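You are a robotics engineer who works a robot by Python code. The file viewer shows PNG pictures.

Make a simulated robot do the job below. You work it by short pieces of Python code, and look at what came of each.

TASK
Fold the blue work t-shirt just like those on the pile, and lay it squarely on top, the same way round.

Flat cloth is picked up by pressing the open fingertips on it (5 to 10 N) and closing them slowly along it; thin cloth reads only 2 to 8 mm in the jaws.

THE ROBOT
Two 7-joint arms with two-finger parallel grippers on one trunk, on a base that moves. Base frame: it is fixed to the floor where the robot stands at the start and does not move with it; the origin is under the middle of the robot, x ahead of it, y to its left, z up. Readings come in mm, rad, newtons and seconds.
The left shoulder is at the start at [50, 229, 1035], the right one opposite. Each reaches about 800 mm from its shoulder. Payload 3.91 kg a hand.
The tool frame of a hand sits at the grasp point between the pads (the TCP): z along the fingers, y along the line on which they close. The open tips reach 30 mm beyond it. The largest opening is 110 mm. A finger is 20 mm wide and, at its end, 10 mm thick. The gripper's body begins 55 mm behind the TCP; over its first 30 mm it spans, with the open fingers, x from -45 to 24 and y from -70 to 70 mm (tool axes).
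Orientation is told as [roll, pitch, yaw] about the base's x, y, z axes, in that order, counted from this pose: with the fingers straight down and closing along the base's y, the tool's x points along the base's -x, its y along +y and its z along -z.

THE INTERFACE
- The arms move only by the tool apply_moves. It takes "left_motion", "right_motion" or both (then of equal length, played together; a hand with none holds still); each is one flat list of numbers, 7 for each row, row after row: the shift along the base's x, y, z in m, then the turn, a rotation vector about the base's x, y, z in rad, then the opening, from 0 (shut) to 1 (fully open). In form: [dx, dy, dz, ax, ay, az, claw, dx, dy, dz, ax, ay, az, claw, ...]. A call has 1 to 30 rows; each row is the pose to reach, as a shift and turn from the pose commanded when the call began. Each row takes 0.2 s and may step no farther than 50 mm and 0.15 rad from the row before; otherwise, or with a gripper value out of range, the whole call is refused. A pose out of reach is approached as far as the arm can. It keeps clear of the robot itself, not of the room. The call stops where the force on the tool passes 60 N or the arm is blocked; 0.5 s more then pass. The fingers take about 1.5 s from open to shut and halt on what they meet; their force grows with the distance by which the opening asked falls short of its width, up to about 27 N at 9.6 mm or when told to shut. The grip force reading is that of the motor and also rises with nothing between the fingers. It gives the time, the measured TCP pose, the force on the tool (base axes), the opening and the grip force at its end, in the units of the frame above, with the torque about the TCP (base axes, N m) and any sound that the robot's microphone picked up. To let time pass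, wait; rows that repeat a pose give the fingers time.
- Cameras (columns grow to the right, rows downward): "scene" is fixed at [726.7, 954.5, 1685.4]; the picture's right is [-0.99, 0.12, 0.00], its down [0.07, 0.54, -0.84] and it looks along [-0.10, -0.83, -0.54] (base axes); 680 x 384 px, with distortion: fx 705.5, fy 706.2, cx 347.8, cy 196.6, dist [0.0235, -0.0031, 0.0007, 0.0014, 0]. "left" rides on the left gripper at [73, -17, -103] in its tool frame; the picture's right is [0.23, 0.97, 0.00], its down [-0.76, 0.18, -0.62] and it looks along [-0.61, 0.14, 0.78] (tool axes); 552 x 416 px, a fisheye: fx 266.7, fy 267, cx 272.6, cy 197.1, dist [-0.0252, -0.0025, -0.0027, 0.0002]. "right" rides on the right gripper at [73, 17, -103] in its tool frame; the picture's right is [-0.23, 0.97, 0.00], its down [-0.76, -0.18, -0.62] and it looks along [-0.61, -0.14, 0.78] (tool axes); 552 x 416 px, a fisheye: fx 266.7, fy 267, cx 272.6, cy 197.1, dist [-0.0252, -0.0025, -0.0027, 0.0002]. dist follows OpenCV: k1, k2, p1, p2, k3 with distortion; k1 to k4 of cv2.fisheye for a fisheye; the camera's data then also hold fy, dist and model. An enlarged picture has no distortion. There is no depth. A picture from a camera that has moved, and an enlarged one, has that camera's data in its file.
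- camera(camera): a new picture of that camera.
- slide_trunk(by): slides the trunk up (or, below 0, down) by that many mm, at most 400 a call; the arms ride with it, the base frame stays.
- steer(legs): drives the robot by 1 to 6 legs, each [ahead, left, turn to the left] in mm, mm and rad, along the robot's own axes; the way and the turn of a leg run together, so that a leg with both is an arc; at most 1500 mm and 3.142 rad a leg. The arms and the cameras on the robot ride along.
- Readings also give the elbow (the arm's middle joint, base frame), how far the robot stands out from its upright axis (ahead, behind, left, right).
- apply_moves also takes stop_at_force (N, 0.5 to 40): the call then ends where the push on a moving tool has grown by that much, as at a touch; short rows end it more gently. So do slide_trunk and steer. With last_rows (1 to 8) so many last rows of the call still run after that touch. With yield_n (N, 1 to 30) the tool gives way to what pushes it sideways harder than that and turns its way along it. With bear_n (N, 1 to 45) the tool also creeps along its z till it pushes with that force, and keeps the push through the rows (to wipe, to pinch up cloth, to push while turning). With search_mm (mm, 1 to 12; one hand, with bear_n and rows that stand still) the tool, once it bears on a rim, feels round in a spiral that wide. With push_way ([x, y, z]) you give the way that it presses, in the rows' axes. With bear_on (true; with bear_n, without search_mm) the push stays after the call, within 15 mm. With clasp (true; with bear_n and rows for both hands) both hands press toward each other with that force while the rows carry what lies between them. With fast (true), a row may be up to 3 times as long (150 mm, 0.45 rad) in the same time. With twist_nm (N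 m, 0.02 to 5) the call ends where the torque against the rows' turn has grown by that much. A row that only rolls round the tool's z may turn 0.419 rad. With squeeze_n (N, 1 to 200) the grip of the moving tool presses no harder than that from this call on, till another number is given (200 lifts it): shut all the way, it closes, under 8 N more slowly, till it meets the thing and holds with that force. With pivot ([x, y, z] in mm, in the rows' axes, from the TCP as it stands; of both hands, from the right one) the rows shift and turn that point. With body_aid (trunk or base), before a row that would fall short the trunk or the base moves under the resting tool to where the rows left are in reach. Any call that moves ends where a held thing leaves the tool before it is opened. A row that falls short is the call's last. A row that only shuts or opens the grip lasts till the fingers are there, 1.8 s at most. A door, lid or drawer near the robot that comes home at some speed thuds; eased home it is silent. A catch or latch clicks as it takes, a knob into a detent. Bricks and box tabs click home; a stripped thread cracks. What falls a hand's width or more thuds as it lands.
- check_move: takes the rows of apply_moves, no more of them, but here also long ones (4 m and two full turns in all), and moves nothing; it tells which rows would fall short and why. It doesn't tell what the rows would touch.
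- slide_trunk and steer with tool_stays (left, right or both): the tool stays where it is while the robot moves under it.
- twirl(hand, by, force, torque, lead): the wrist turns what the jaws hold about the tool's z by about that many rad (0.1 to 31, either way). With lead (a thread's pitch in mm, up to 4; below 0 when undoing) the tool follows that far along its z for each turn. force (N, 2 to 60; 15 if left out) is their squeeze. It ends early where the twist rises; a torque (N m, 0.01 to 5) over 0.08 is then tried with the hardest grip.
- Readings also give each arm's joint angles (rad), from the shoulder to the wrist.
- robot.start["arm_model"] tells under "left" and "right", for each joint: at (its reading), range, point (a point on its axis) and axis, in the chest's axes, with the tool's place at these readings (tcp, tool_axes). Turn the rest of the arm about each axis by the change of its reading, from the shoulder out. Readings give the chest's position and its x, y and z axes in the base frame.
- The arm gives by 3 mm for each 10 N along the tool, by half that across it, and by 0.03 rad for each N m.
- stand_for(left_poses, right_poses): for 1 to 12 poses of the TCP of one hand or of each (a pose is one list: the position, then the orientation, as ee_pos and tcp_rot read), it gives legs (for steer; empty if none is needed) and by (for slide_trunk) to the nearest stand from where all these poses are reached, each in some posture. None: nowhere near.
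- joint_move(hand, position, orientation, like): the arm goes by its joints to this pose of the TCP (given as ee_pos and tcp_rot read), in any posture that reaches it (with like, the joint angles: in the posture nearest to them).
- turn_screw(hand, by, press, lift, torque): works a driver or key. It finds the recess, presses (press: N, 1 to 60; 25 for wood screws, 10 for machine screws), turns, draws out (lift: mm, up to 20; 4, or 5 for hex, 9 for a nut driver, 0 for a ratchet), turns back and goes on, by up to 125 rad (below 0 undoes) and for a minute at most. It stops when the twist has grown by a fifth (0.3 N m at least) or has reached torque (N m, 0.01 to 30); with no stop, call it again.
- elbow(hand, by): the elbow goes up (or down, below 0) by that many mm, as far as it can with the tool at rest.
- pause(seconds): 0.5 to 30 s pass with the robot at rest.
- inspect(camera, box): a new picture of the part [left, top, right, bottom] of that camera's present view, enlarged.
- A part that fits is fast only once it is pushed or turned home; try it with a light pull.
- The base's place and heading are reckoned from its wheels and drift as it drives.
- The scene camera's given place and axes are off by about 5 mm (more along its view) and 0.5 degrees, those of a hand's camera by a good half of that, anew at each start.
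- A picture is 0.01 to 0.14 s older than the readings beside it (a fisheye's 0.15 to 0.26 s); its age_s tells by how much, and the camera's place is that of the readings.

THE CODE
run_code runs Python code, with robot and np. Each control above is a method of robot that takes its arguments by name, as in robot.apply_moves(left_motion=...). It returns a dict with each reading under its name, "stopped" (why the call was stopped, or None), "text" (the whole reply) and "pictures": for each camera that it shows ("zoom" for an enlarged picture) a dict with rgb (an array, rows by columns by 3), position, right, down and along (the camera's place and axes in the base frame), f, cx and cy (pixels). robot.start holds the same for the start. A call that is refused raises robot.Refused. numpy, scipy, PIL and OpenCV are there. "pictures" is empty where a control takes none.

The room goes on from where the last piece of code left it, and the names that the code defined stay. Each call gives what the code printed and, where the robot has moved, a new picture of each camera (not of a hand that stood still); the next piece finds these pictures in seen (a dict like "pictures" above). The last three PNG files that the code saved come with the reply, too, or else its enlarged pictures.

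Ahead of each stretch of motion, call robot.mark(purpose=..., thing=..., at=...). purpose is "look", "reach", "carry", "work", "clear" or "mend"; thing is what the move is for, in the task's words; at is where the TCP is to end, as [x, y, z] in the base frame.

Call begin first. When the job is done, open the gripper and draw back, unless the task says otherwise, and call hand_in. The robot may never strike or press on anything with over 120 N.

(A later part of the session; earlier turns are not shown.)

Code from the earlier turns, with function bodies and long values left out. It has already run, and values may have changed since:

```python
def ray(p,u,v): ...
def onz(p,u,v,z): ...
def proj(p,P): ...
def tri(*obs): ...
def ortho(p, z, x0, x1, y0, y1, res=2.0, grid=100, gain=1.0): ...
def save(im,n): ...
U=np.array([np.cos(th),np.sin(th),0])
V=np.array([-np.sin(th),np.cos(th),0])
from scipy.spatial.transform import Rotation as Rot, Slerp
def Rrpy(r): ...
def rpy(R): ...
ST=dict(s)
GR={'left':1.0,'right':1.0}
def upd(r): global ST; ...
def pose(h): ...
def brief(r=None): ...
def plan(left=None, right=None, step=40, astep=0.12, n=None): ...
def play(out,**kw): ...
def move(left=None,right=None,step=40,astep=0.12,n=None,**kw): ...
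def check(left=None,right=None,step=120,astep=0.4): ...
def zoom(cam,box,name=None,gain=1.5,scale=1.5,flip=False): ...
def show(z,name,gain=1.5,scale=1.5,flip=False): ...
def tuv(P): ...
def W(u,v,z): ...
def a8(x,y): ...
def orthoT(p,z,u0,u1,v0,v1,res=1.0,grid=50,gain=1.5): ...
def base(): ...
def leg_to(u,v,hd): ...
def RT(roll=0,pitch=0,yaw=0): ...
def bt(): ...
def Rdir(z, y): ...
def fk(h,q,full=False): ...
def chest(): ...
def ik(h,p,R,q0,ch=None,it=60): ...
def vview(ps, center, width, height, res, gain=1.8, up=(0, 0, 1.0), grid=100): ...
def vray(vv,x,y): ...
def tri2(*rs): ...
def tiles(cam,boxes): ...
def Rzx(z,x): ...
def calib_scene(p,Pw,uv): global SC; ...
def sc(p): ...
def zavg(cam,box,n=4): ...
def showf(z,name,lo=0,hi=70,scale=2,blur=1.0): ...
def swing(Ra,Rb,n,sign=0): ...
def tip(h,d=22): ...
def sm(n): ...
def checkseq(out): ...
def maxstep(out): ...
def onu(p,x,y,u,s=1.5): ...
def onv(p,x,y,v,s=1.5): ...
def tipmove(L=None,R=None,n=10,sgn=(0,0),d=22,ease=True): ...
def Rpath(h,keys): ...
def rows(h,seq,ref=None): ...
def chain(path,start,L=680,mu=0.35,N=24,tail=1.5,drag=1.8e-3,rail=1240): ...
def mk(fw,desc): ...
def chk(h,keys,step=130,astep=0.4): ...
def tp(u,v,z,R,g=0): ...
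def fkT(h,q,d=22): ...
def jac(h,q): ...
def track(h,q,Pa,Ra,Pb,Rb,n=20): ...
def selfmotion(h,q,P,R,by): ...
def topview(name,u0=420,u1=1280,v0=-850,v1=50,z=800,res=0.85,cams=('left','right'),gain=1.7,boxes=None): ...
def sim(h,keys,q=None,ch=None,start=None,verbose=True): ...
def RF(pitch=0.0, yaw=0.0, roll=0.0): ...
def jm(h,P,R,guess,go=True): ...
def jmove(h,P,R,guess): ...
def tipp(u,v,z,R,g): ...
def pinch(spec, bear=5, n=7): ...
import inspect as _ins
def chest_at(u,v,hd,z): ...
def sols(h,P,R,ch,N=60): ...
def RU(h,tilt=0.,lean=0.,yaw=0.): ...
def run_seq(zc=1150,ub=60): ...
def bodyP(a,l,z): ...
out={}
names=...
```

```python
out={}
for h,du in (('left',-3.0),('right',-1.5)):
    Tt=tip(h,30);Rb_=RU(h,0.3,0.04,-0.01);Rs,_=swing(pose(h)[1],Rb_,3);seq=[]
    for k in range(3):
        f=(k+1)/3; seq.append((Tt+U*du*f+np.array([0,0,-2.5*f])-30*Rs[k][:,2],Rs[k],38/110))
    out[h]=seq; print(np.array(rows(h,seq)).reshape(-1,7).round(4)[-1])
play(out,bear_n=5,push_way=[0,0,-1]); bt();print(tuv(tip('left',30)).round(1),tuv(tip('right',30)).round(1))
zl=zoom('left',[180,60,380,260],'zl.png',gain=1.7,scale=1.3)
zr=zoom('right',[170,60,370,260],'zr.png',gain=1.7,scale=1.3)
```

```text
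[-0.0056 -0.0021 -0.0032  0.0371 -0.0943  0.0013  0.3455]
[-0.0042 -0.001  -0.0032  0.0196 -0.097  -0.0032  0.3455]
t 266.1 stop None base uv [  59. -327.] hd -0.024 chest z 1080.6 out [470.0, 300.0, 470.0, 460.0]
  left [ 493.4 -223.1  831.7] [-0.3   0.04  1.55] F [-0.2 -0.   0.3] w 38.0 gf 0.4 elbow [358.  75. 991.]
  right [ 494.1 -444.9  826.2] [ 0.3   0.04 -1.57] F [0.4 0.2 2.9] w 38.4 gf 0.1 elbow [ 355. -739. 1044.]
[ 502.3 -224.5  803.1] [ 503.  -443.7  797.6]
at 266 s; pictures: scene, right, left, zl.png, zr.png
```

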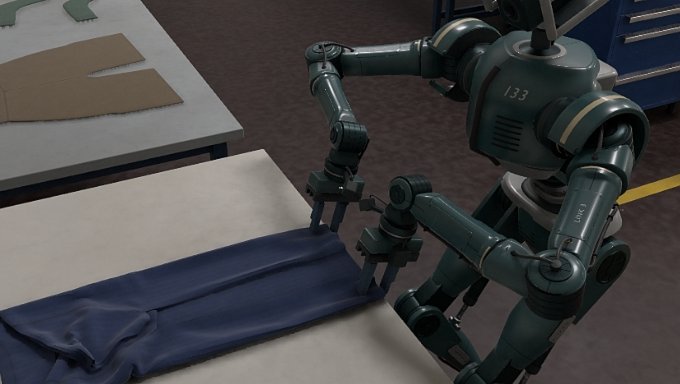

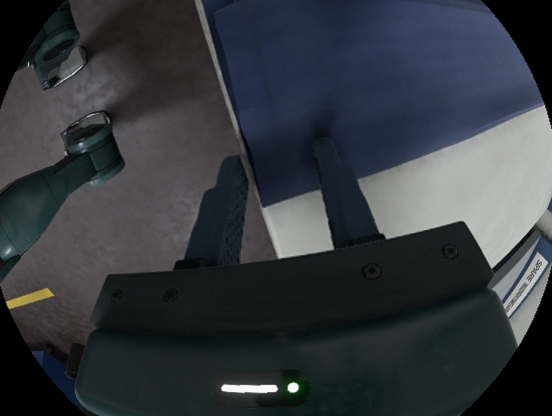

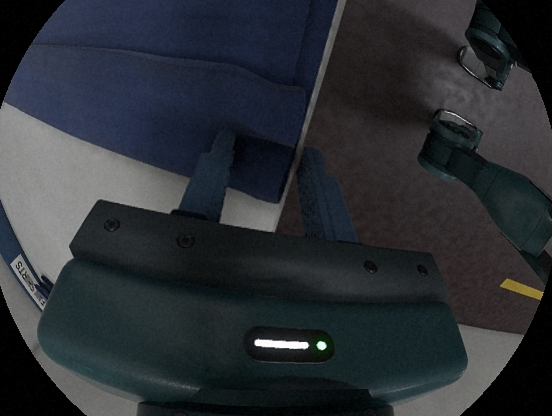

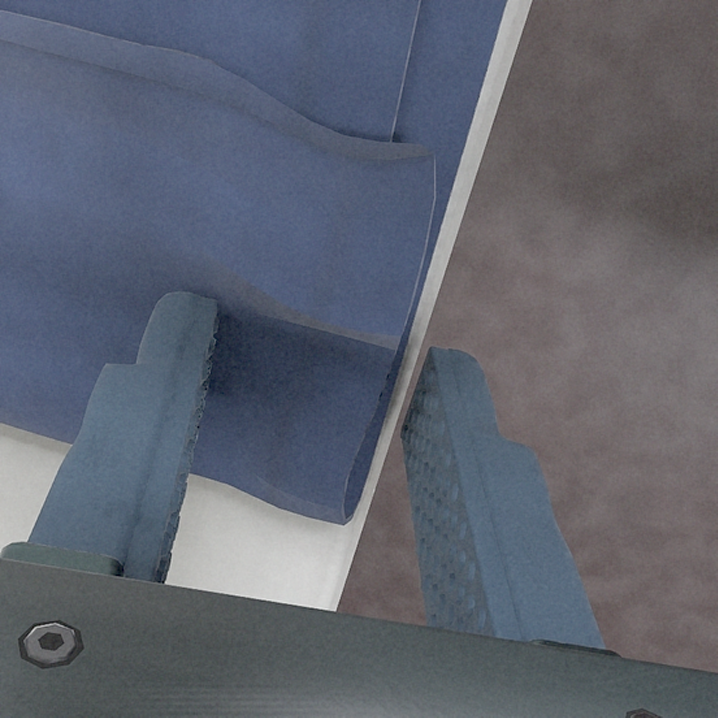

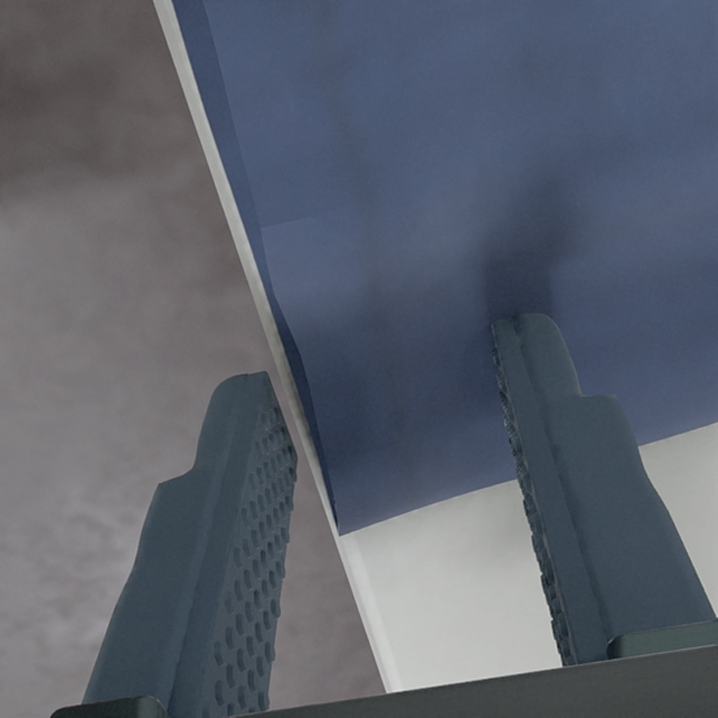

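```python
p,Q=pose('left')
play({'left':[(p-U*0.4*k+np.array([0,0,-1.5*k]),Q,38/110) for k in (1,2,3)]},bear_n=5,push_way=[0,0,-1])
bt();print(tuv(tip('left',30)).round(1),tuv(tip('right',30)).round(1),tuv(ST['left_wrist_torque']).round(3),tuv(ST['right_wrist_torque']).round(3))
zl=zoom('left',[180,60,380,260],'zl.png',gain=1.7,scale=1.3)
```

```text
t 266.8 stop None base uv [  59. -327.] hd -0.024 chest z 1080.8 out [470.0, 300.0, 470.0, 460.0]
  left [ 493.1 -222.9  827. ] [-0.31  0.04  1.55] F [-0.3  0.1  7.9] w 38.4 gf 1.7 elbow [357.  76. 988.]
  right [ 493.7 -445.   826.4] [ 0.3   0.04 -1.57] F [0.8 0.2 2.2] w 38.4 gf 0.4 elbow [ 355. -739. 1044.]
[ 502.2 -224.3  798.4] [ 502.7 -443.8  797.8] [ 0.058 -0.294  0.01 ] [-0.006 -0.019  0.   ]
at 267 s; pictures: scene, left, zl.png
```

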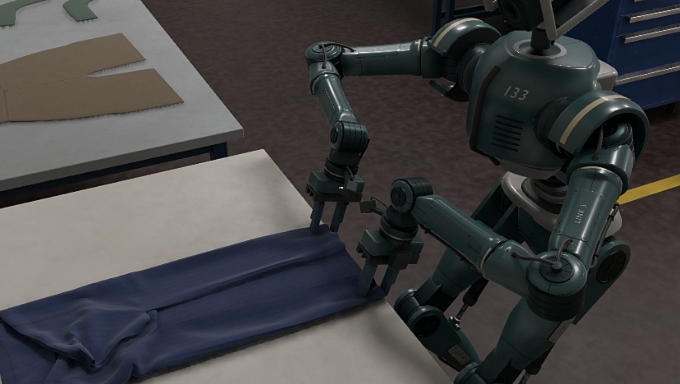

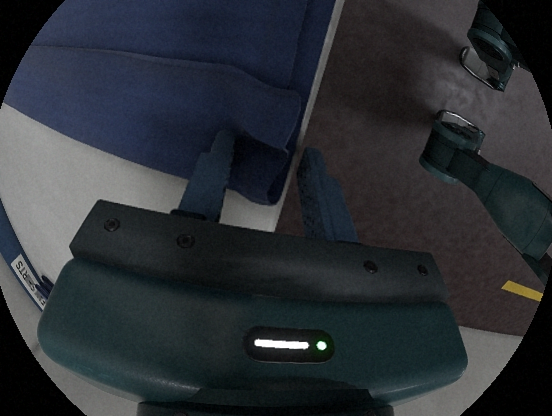

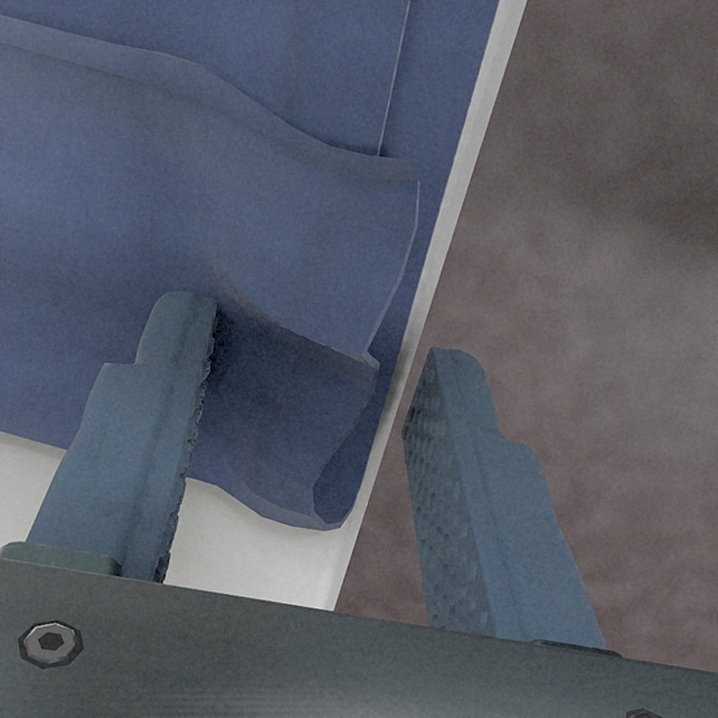

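```python
out={};n=6
for h,dz in (('left',5.4),('right',4.0)):
    p,Q=pose(h)
    seq=[(p-U*11.5*k/n+np.array([0,0,dz*k/n-(0.6 if h=='right' else 0)]),Q,38/110*(1-k/n)) for k in range(1,n+1)]
    seq+=[(seq[-1][0]+np.array([0,0,0.4]),Q,0.0)]
    out[h]=seq
play(out); bt();print(tuv(tip('left',30)).round(1),tuv(tip('right',30)).round(1))
zl=zoom('left',[180,60,380,260],'zl.png',gain=1.7,scale=1.3)
zr=zoom('right',[170,60,370,260],'zr.png',gain=1.7,scale=1.3)
```

```text
t 268.6 stop None base uv [  59. -327.] hd -0.024 chest z 1080.6 out [460.0, 300.0, 470.0, 470.0]
  left [ 482.5 -223.1  833.2] [-0.32  0.05  1.55] F [ 1.6 -0.1  9.1] w 6.1 gf 17.8 elbow [356.  78. 989.]
  right [ 482.7 -444.5  831.2] [ 0.31  0.04 -1.57] F [2.1 0.8 5.2] w 5.9 gf 18.2 elbow [ 353. -742. 1045.]
[ 491.9 -224.6  804.8] [ 491.8 -443.3  802.6]
at 269 s; pictures: scene, right, left, zl.png, zr.png
```

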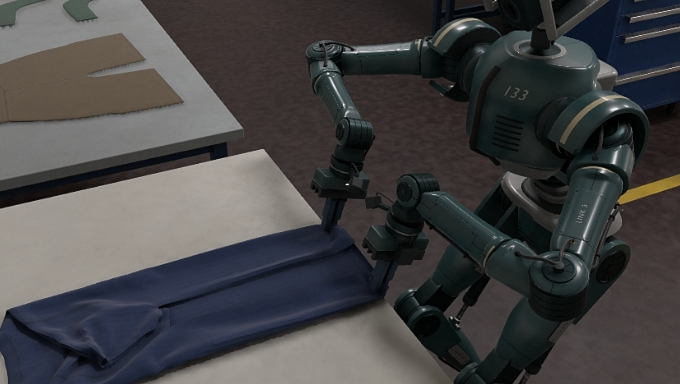

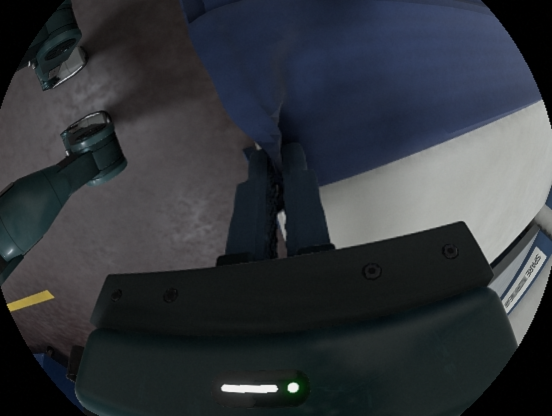

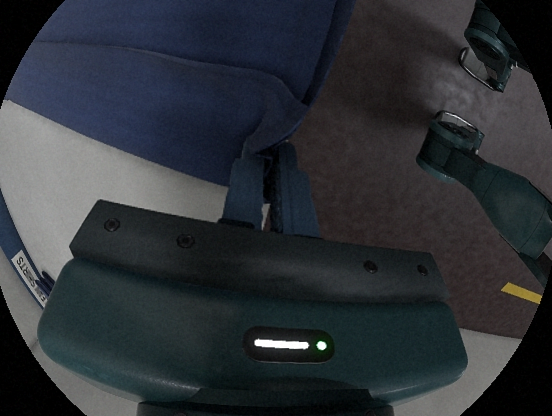

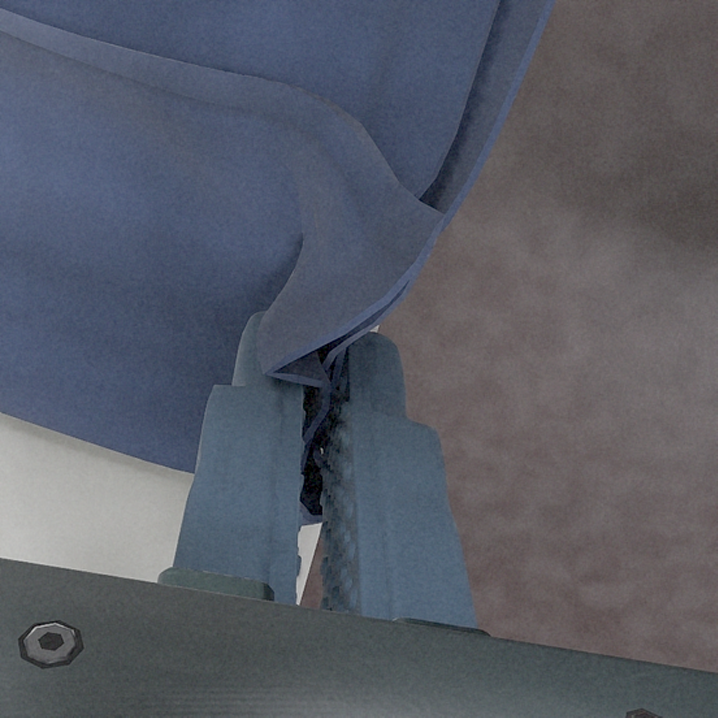

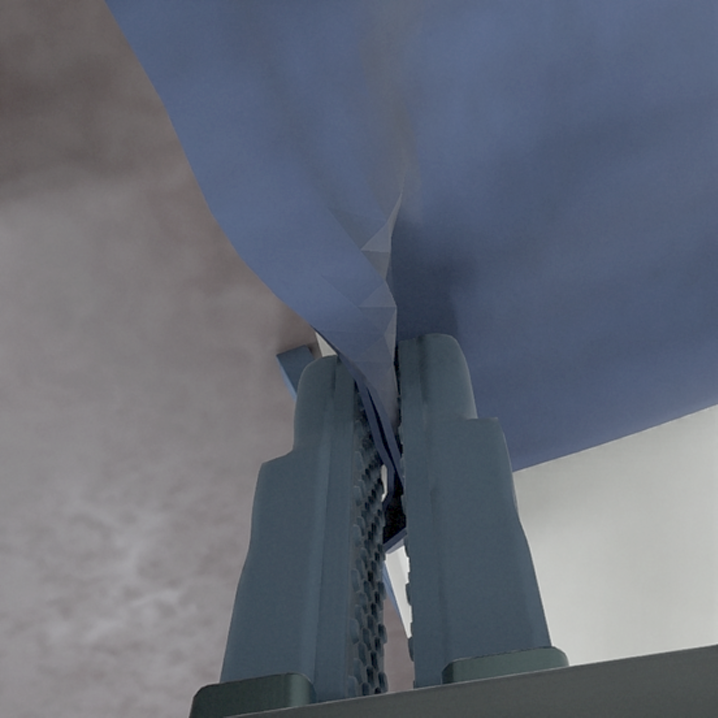

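```python
def curve(h,pts,n,gs=None):
    # smooth spline for the fingertip through keys (u,v,z,R); starts at the present pose
    from scipy.interpolate import CubicSpline
    P=[tip(h,30)]+[W(*k[:3]) for k in pts];Rk=[pose(h)[1]]+[k[3] for k in pts]
    d=np.r_[0,np.cumsum([max(np.linalg.norm(P[i+1]-P[i]),1) for i in range(len(P)-1)])];d/=d[-1]
    cs=CubicSpline(d,np.array(P),bc_type='natural') if len(P)>2 else (lambda t:P[0]+(P[1]-P[0])*t)
    from scipy.spatial.transform import Slerp
    sl=Slerp(d,Rot.from_matrix(np.array(Rk)));o=[]
    for f in sm(n):
        f=min(float(f),1.0);R=sl(f).as_matrix();o.append((cs(f)-30*R[:,2],R,GR[h] if gs is None else float(np.interp(f,d,[GR[h]]+list(gs)))))
    return o
vl,vr=-223,-445
out={h:curve(h,[(455,v,860,RU(h,0.45,0.04)),(405,v,1040,RU(h,0.45,0.04))],12) for h,v in (('left',vl),('right',vr))}
for h in out: sim(h,out[h][3::4])
checkseq(out); print(sm(12).round(2))
```

```text
left [ 1.27  0.7  -1.34  2.37 -2.17  1.73 -0.01] elbow [ 360.   82. 1011.] err 0.0 max j2 0.71
  left [ 1.47  0.63 -1.11  2.43 -1.79  1.94  0.1 ] elbow [ 380.   64. 1064.] err 0.0 max j2 0.69
  left [ 1.72  0.6  -1.04  2.34 -1.51  1.97  0.13] elbow [ 380.   57. 1131.] err 0.0 max j2 0.61
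  right [ 1.54  0.73 -1.61  2.35 -2.08  1.52  0.03] elbow [ 344. -754. 1073.] err 0.0 max j2 0.73
  right [ 1.75  0.73 -1.39  2.42 -1.71  1.67  0.07] elbow [ 341. -753. 1129.] err 0.0 max j2 0.74
  right [ 1.91  0.7  -1.24  2.33 -1.45  1.76  0.04] elbow [ 334. -746. 1170.] err 0.0 max j2 0.72
every row is in reach
[0.05 0.12 0.2  0.29 0.39 0.5  0.61 0.71 0.8  0.88 0.95 1.  ]
at 269 s; pictures: scene
```

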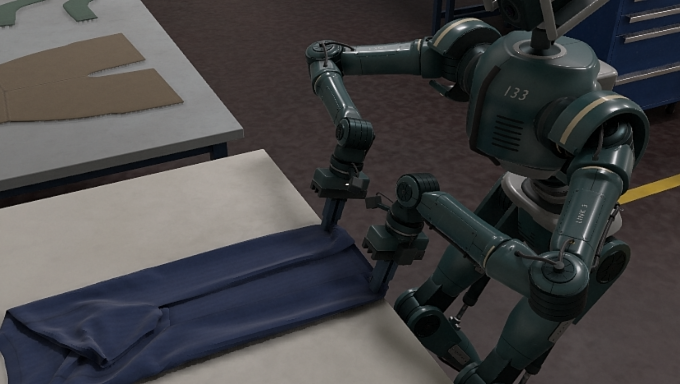

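```python
robot.mark(purpose='work',thing='fold the blue t-shirt in half, hem to shoulders',at=W(850,-330,845).round().tolist())
play(out); bt();print(tuv(tip('left',30)).round(1),tuv(tip('right',30)).round(1))
o=topview('t',u0=380,u1=1100,v0=-650,v1=-50,z=805,res=0.9,cams=('scene',))
p=robot.camera(camera='scene')['pictures']['scene']; show(p,'scene.png',gain=1.6,scale=1.6)
```

```text
t 272.1 stop None base uv [  59. -327.] hd -0.024 chest z 1080.4 out [360.0, 300.0, 480.0, 480.0]
  left [ 390.4 -221.9 1063. ] [-0.43  0.03  1.55] F [-0.2 -0.3 -0.5] w 4.2 gf 26.5 elbow [ 352.   78. 1182.]
  right [ 391.4 -447.1 1065.4] [ 0.44  0.03 -1.55] F [ 0.4  0.5 -0.2] w 4.2 gf 26.3 elbow [ 335. -745. 1170.]
[ 402.9 -222.9 1035.7] [ 404.2 -446.  1038.3]
at 273 s; pictures: scene, right, left, t_scene.png, scene.png
```

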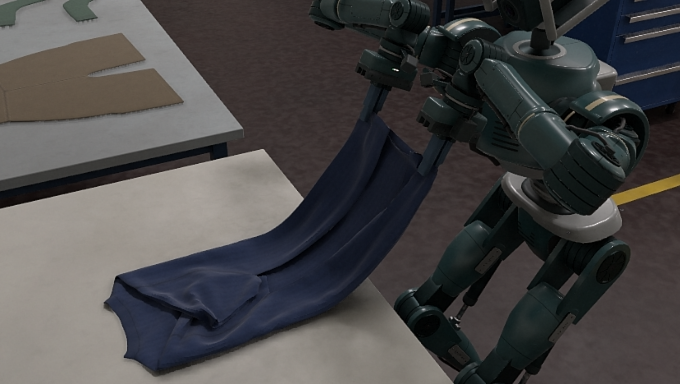

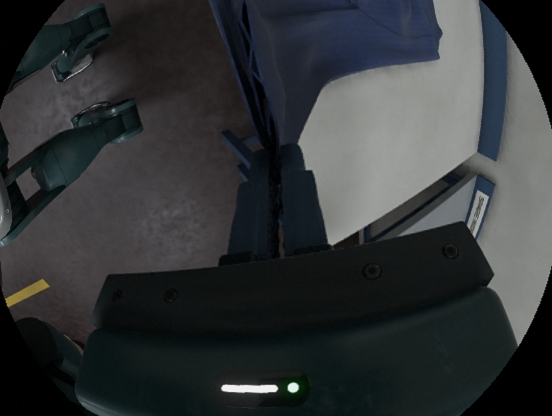

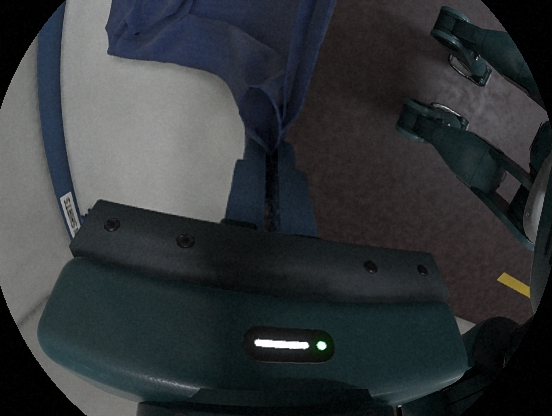

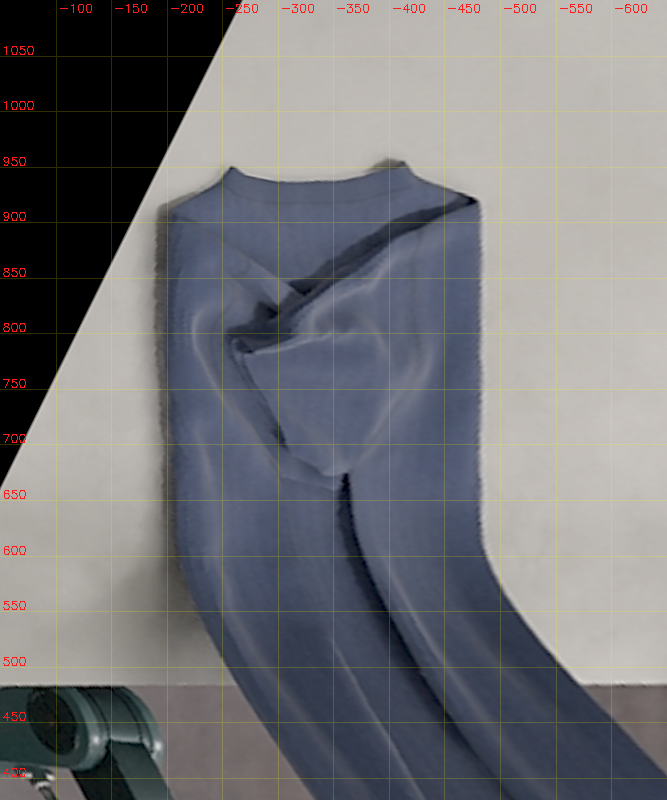

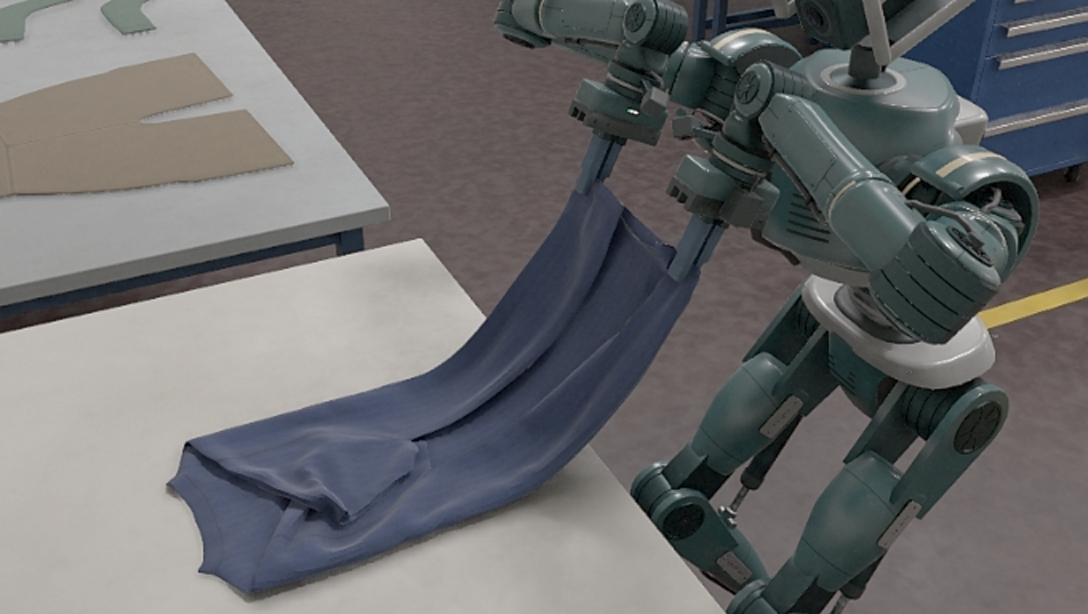

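```python
upd(robot.steer(legs=[leg_to(328,-332,-0.011)])); bt();print(tuv(tip('left',30)).round(1),tuv(tip('right',30)).round(1))
o=topview('t',u0=450,u1=1050,v0=-600,v1=-80,z=803,res=0.75,cams=('left','right'))
p=robot.camera(camera='scene')['pictures']['scene']; show(p,'scene.png',gain=1.6,scale=1.6)
```

```text
t 274.9 stop None base uv [ 332. -328.] hd -0.011 chest z 1080.2 out [360.0, 300.0, 480.0, 480.0]
  left [ 658.4 -222.5 1062.7] [-0.43  0.03  1.57] F [-0.2 -0.3 -0.5] w 4.2 gf 26.5 elbow [ 616.   77. 1182.]
  right [ 662.  -447.7 1064.9] [ 0.44  0.03 -1.54] F [ 0.2  0.5 -0.4] w 4.2 gf 27.3 elbow [ 609. -747. 1170.]
[ 670.9 -223.4 1035.4] [ 674.8 -446.5 1037.8]
at 276 s; pictures: scene, right, left, t_left.png, t_right.png, scene.png
```

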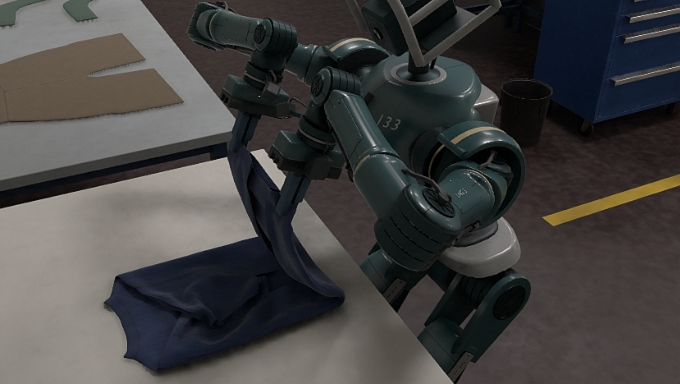

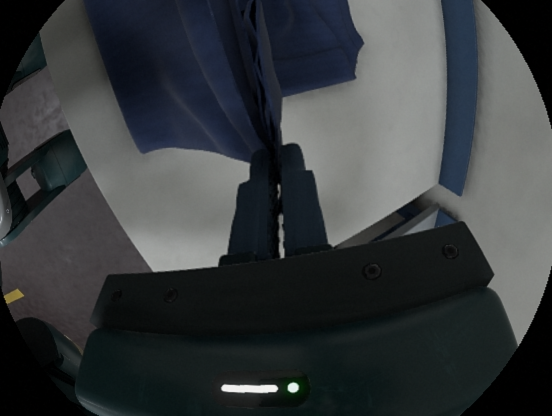

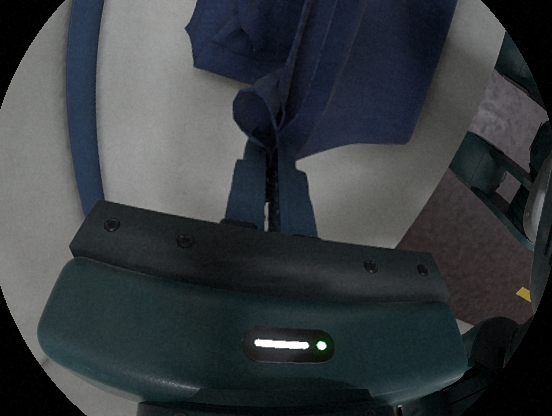

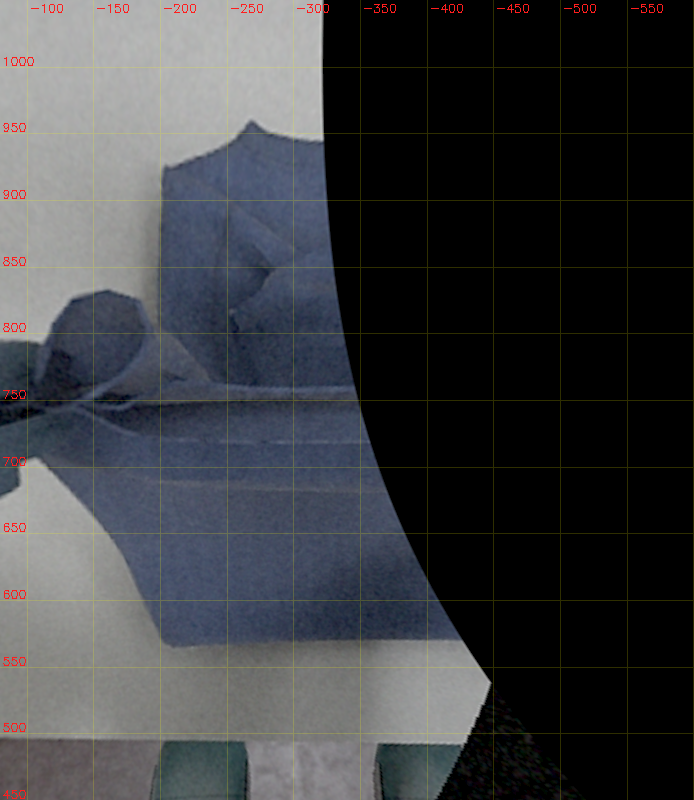

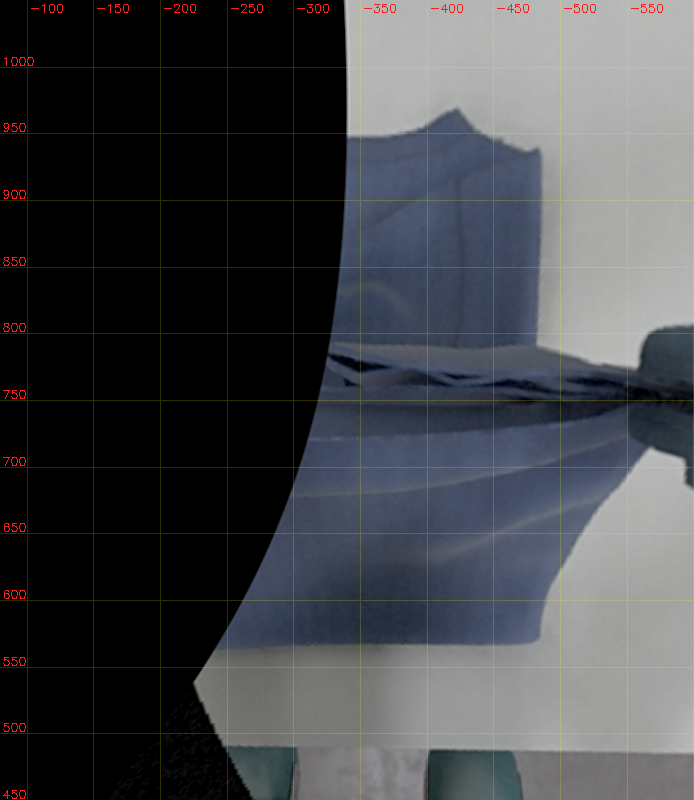

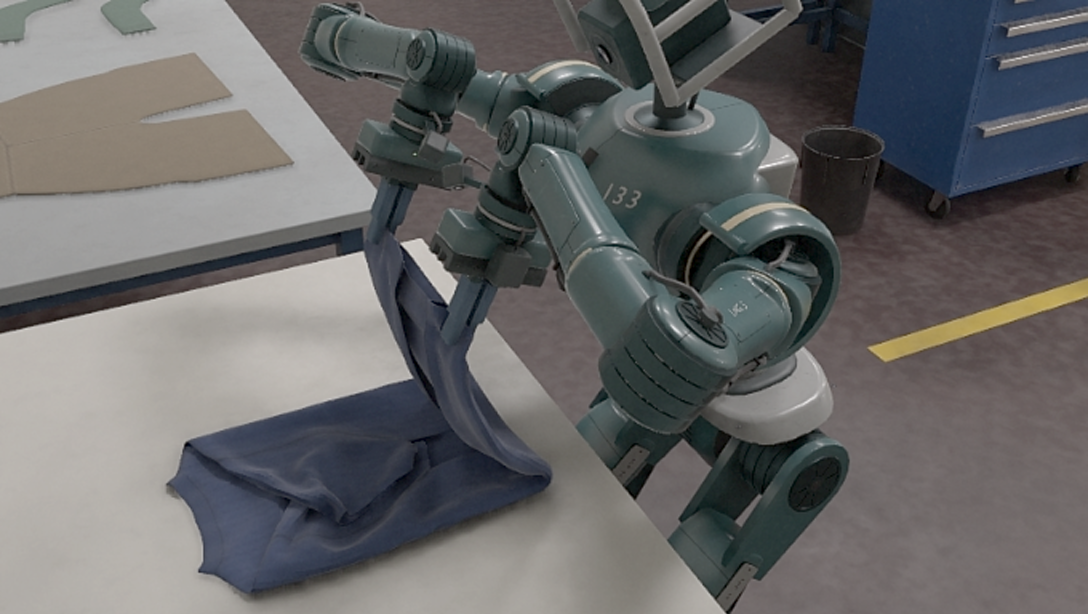

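```python
out={'left':curve('left',[(790,-227,938,RU('left',0.05,0.04,-0.011)),(880,-230,828,RU('left',-0.25,0.04,-0.011))],11),
     'right':curve('right',[(796,-452,938,RU('right',0.05,0.04,-0.011)),(887,-456,828,RU('right',-0.25,0.04,-0.011))],11)}
for h in out: sim(h,out[h][4::3])
if checkseq(out):
    play(out); bt();print(tuv(tip('left',30)).round(1),tuv(tip('right',30)).round(1))
    o=topview('t',u0=500,u1=1020,v0=-560,v1=-120,z=808,res=0.6,cams=('left','right','scene'))
```

```text
left [ 1.72  0.62 -1.45  1.87 -1.49  1.66 -0.31] elbow [ 646.   59. 1121.] err 0.0 max j2 0.69
  left [ 1.58  0.45 -1.52  1.38 -1.46  1.66 -0.63] elbow [ 673.   11. 1084.] err 0.0 max j2 0.59
  left [ 1.5   0.25 -1.56  0.91 -1.44  1.69 -0.89] elbow [ 689.  -49. 1058.] err 0.0 max j2 0.41
  right [ 1.68  0.63 -1.41  1.85 -1.51  1.69 -0.35] elbow [ 636. -730. 1113.] err 0.0 max j2 0.7
  right [ 1.56  0.45 -1.48  1.35 -1.49  1.68 -0.67] elbow [ 664. -681. 1078.] err 0.0 max j2 0.6
  right [ 1.48  0.24 -1.53  0.85 -1.47  1.71 -0.95] elbow [ 682. -618. 1054.] err 0.0 max j2 0.41
every row is in reach
t 279.6 stop None base uv [ 333. -328.] hd -0.011 chest z 1080.2 out [660.0, 300.0, 350.0, 350.0]
  left [ 887.4 -228.7  857.3] [0.24 0.04 1.57] F [-1.4 -0.1 -0.1] w 4.2 gf 27.2 elbow [ 689.  -46. 1055.]
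  right [ 893.5 -457.4  858. ] [-0.25  0.04 -1.59] F [ 0.3  0.6 -0.3] w 4.2 gf 27.1 elbow [ 681. -621. 1052.]
[ 880.1 -229.9  828.2] [ 886.2 -456.1  828.9]
at 280 s; pictures: scene, right, left, t_left.png, t_right.png, t_scene.png
```

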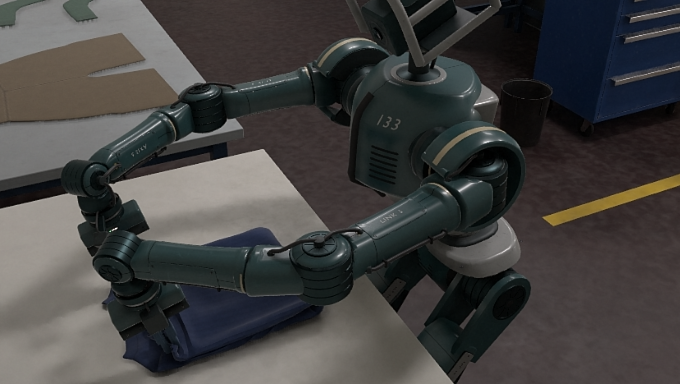

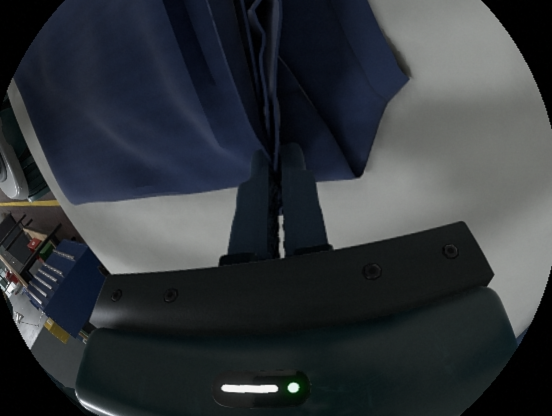

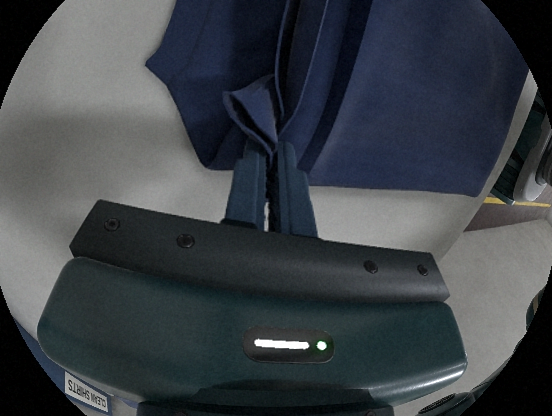

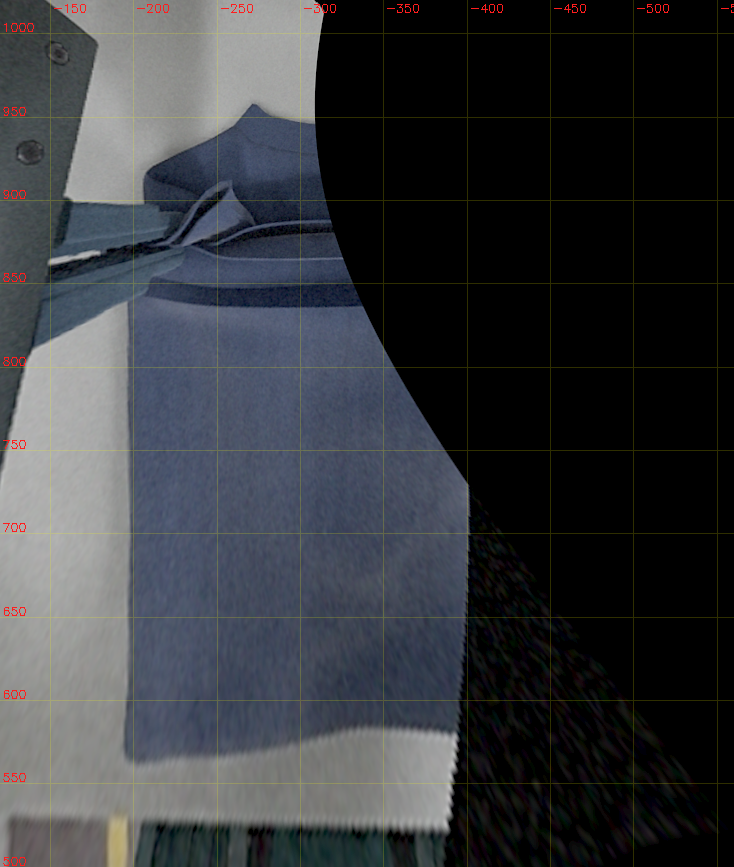

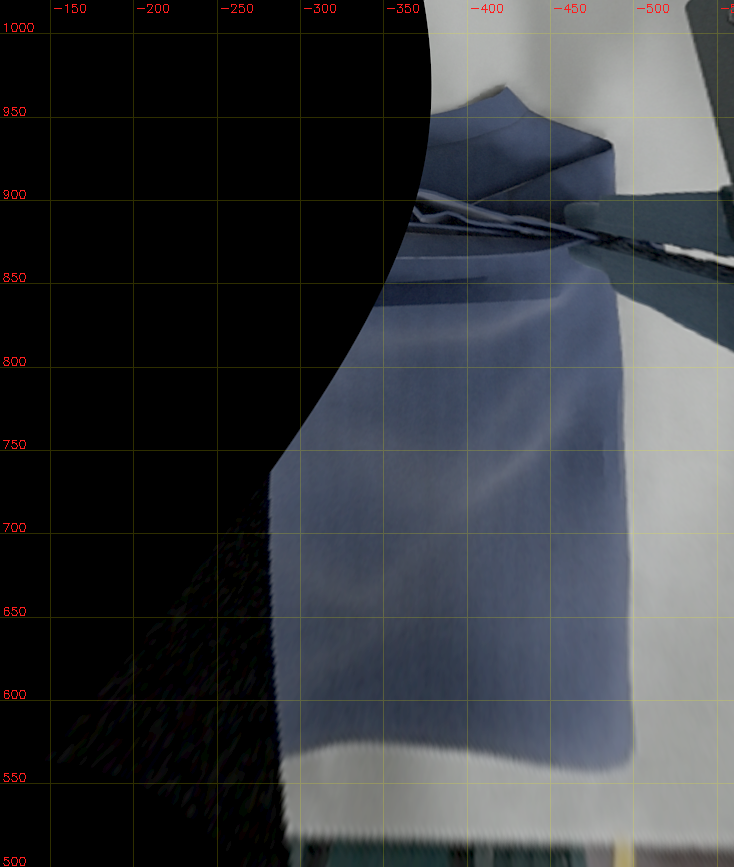

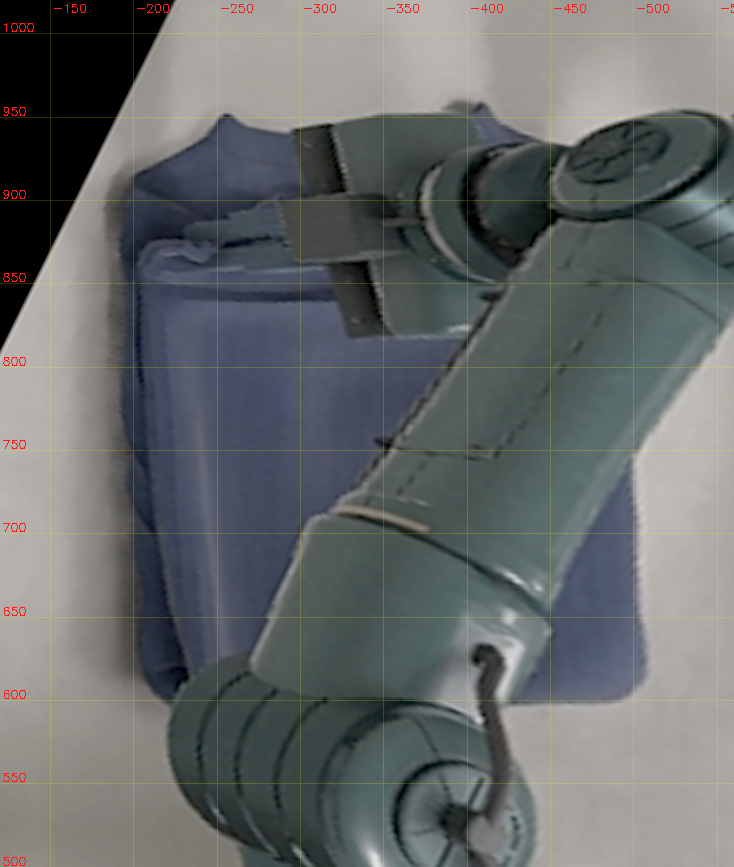

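```python
zl=zoom('left',[170,0,420,250],'zl.png',gain=2.0,scale=1.6)
zr=zoom('right',[150,0,400,250],'zr.png',gain=2.0,scale=1.6)
zs=zoom('scene',[90,220,350,384],'zs.png',gain=2.0,scale=1.6)
```

```text
at 280 s; pictures: zl.png, zr.png, zs.png
```

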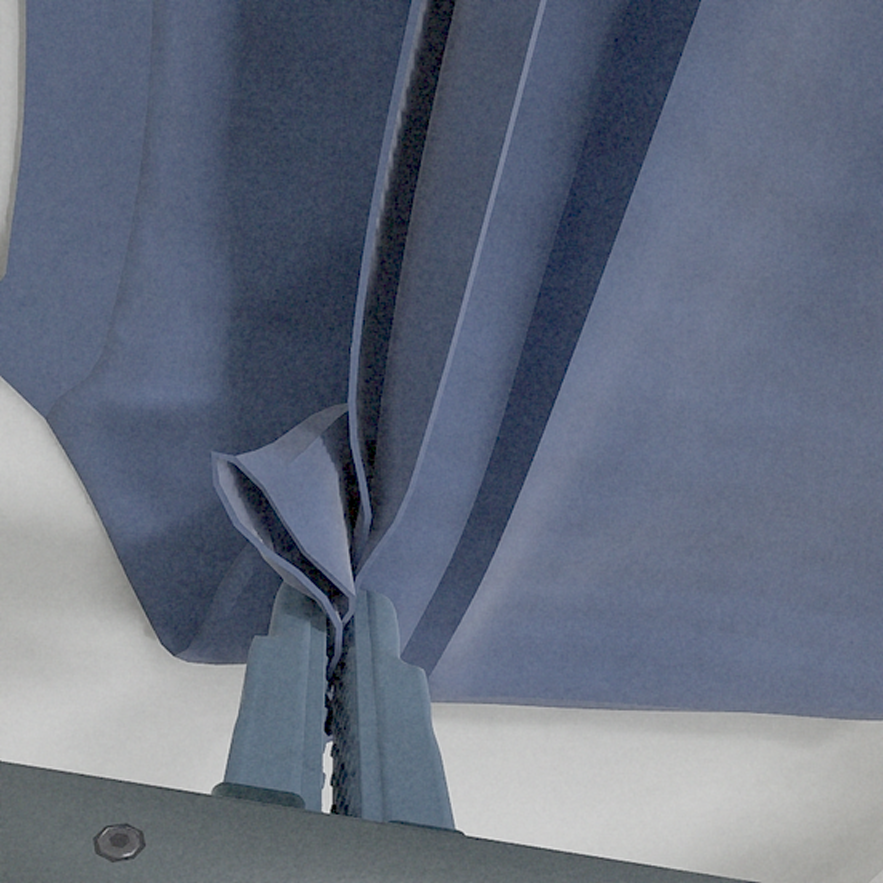

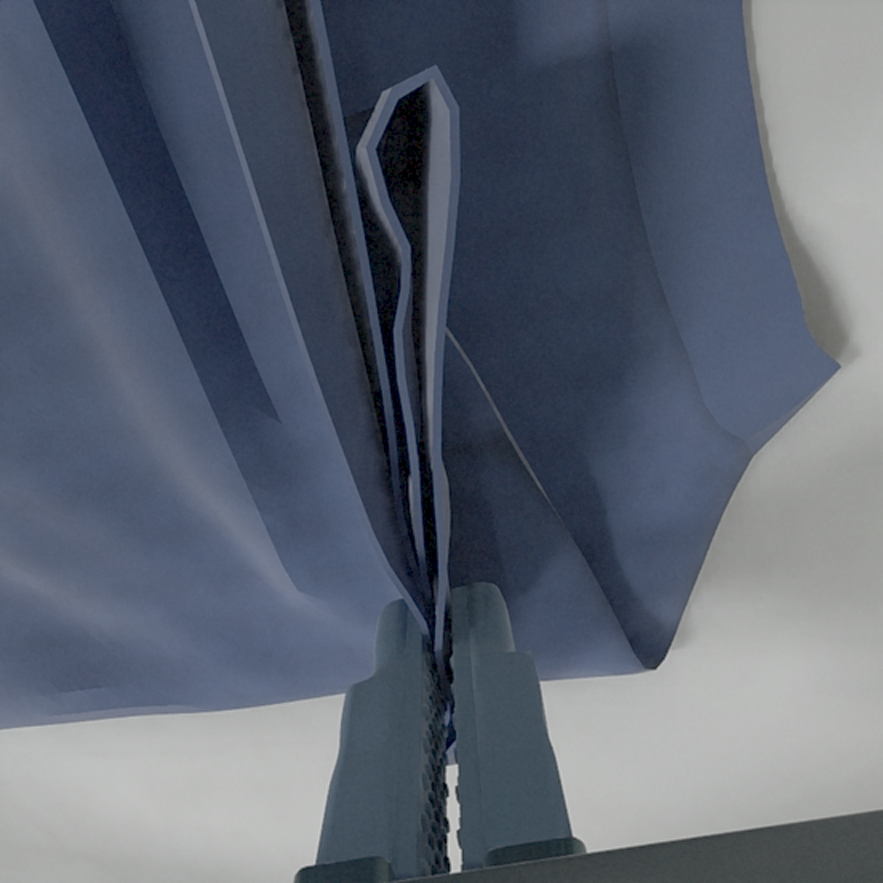

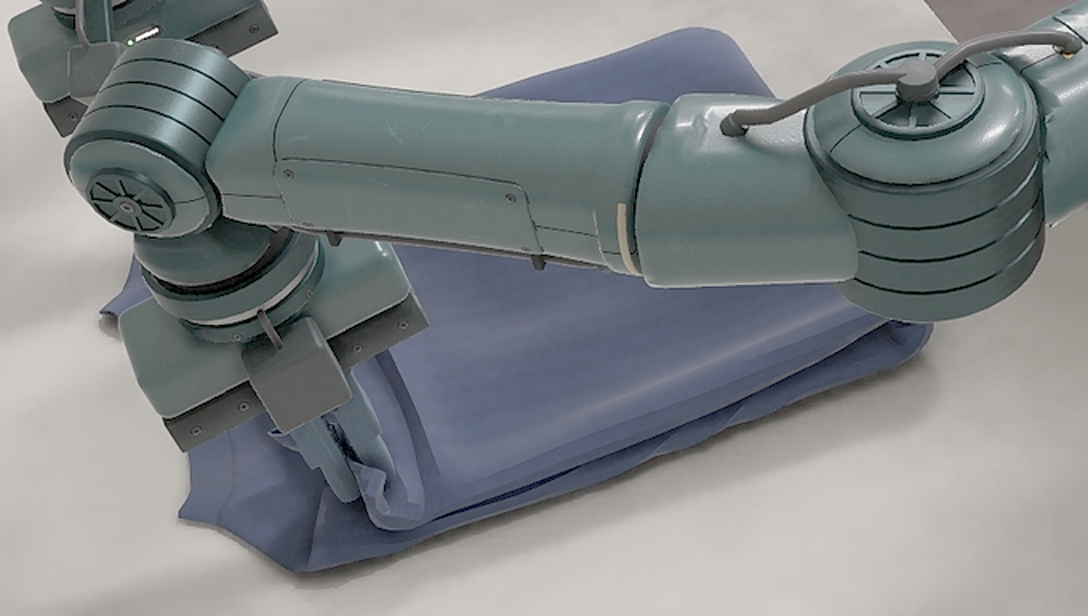

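```python
robot.mark(purpose='reach',thing='collar end of the folded blue t-shirt, all layers',at=W(920,-343,835).round().tolist())
out={'left':curve('left',[(915,-231,840,RU('left',-0.2,0.04,-0.011))],5,gs=[60/110]),
     'right':curve('right',[(923,-456,840,RU('right',-0.2,0.04,-0.011))],5,gs=[65/110])}
if checkseq(out):
    play(out); bt();print(tuv(tip('left',30)).round(1),tuv(tip('right',30)).round(1))
    zl=zoom('left',[150,0,420,270],'zl.png',gain=2.0,scale=1.5)
    zr=zoom('right',[140,0,410,270],'zr.png',gain=2.0,scale=1.5)
    zs=zoom('scene',[90,220,350,384],'zs.png',gain=2.0,scale=1.6)
```

```text
every row is in reach
t 281.2 stop None base uv [ 333. -328.] hd -0.011 chest z 1080.2 out [690.0, 300.0, 310.0, 300.0]
  left [ 920.6 -229.4  869.6] [0.21 0.04 1.57] F [-1.1  0.3 -0.4] w 59.4 gf 0.0 elbow [ 693.  -83. 1065.]
  right [ 928.9 -457.2  869.3] [-0.21  0.03 -1.59] F [ 0.6 -0.2 -0.4] w 65.1 gf 0.1 elbow [ 688. -575. 1064.]
[ 914.4 -230.6  840.3] [ 922.8 -456.1  840. ]
at 281 s; pictures: scene, right, left, zl.png, zr.png, zs.png
```

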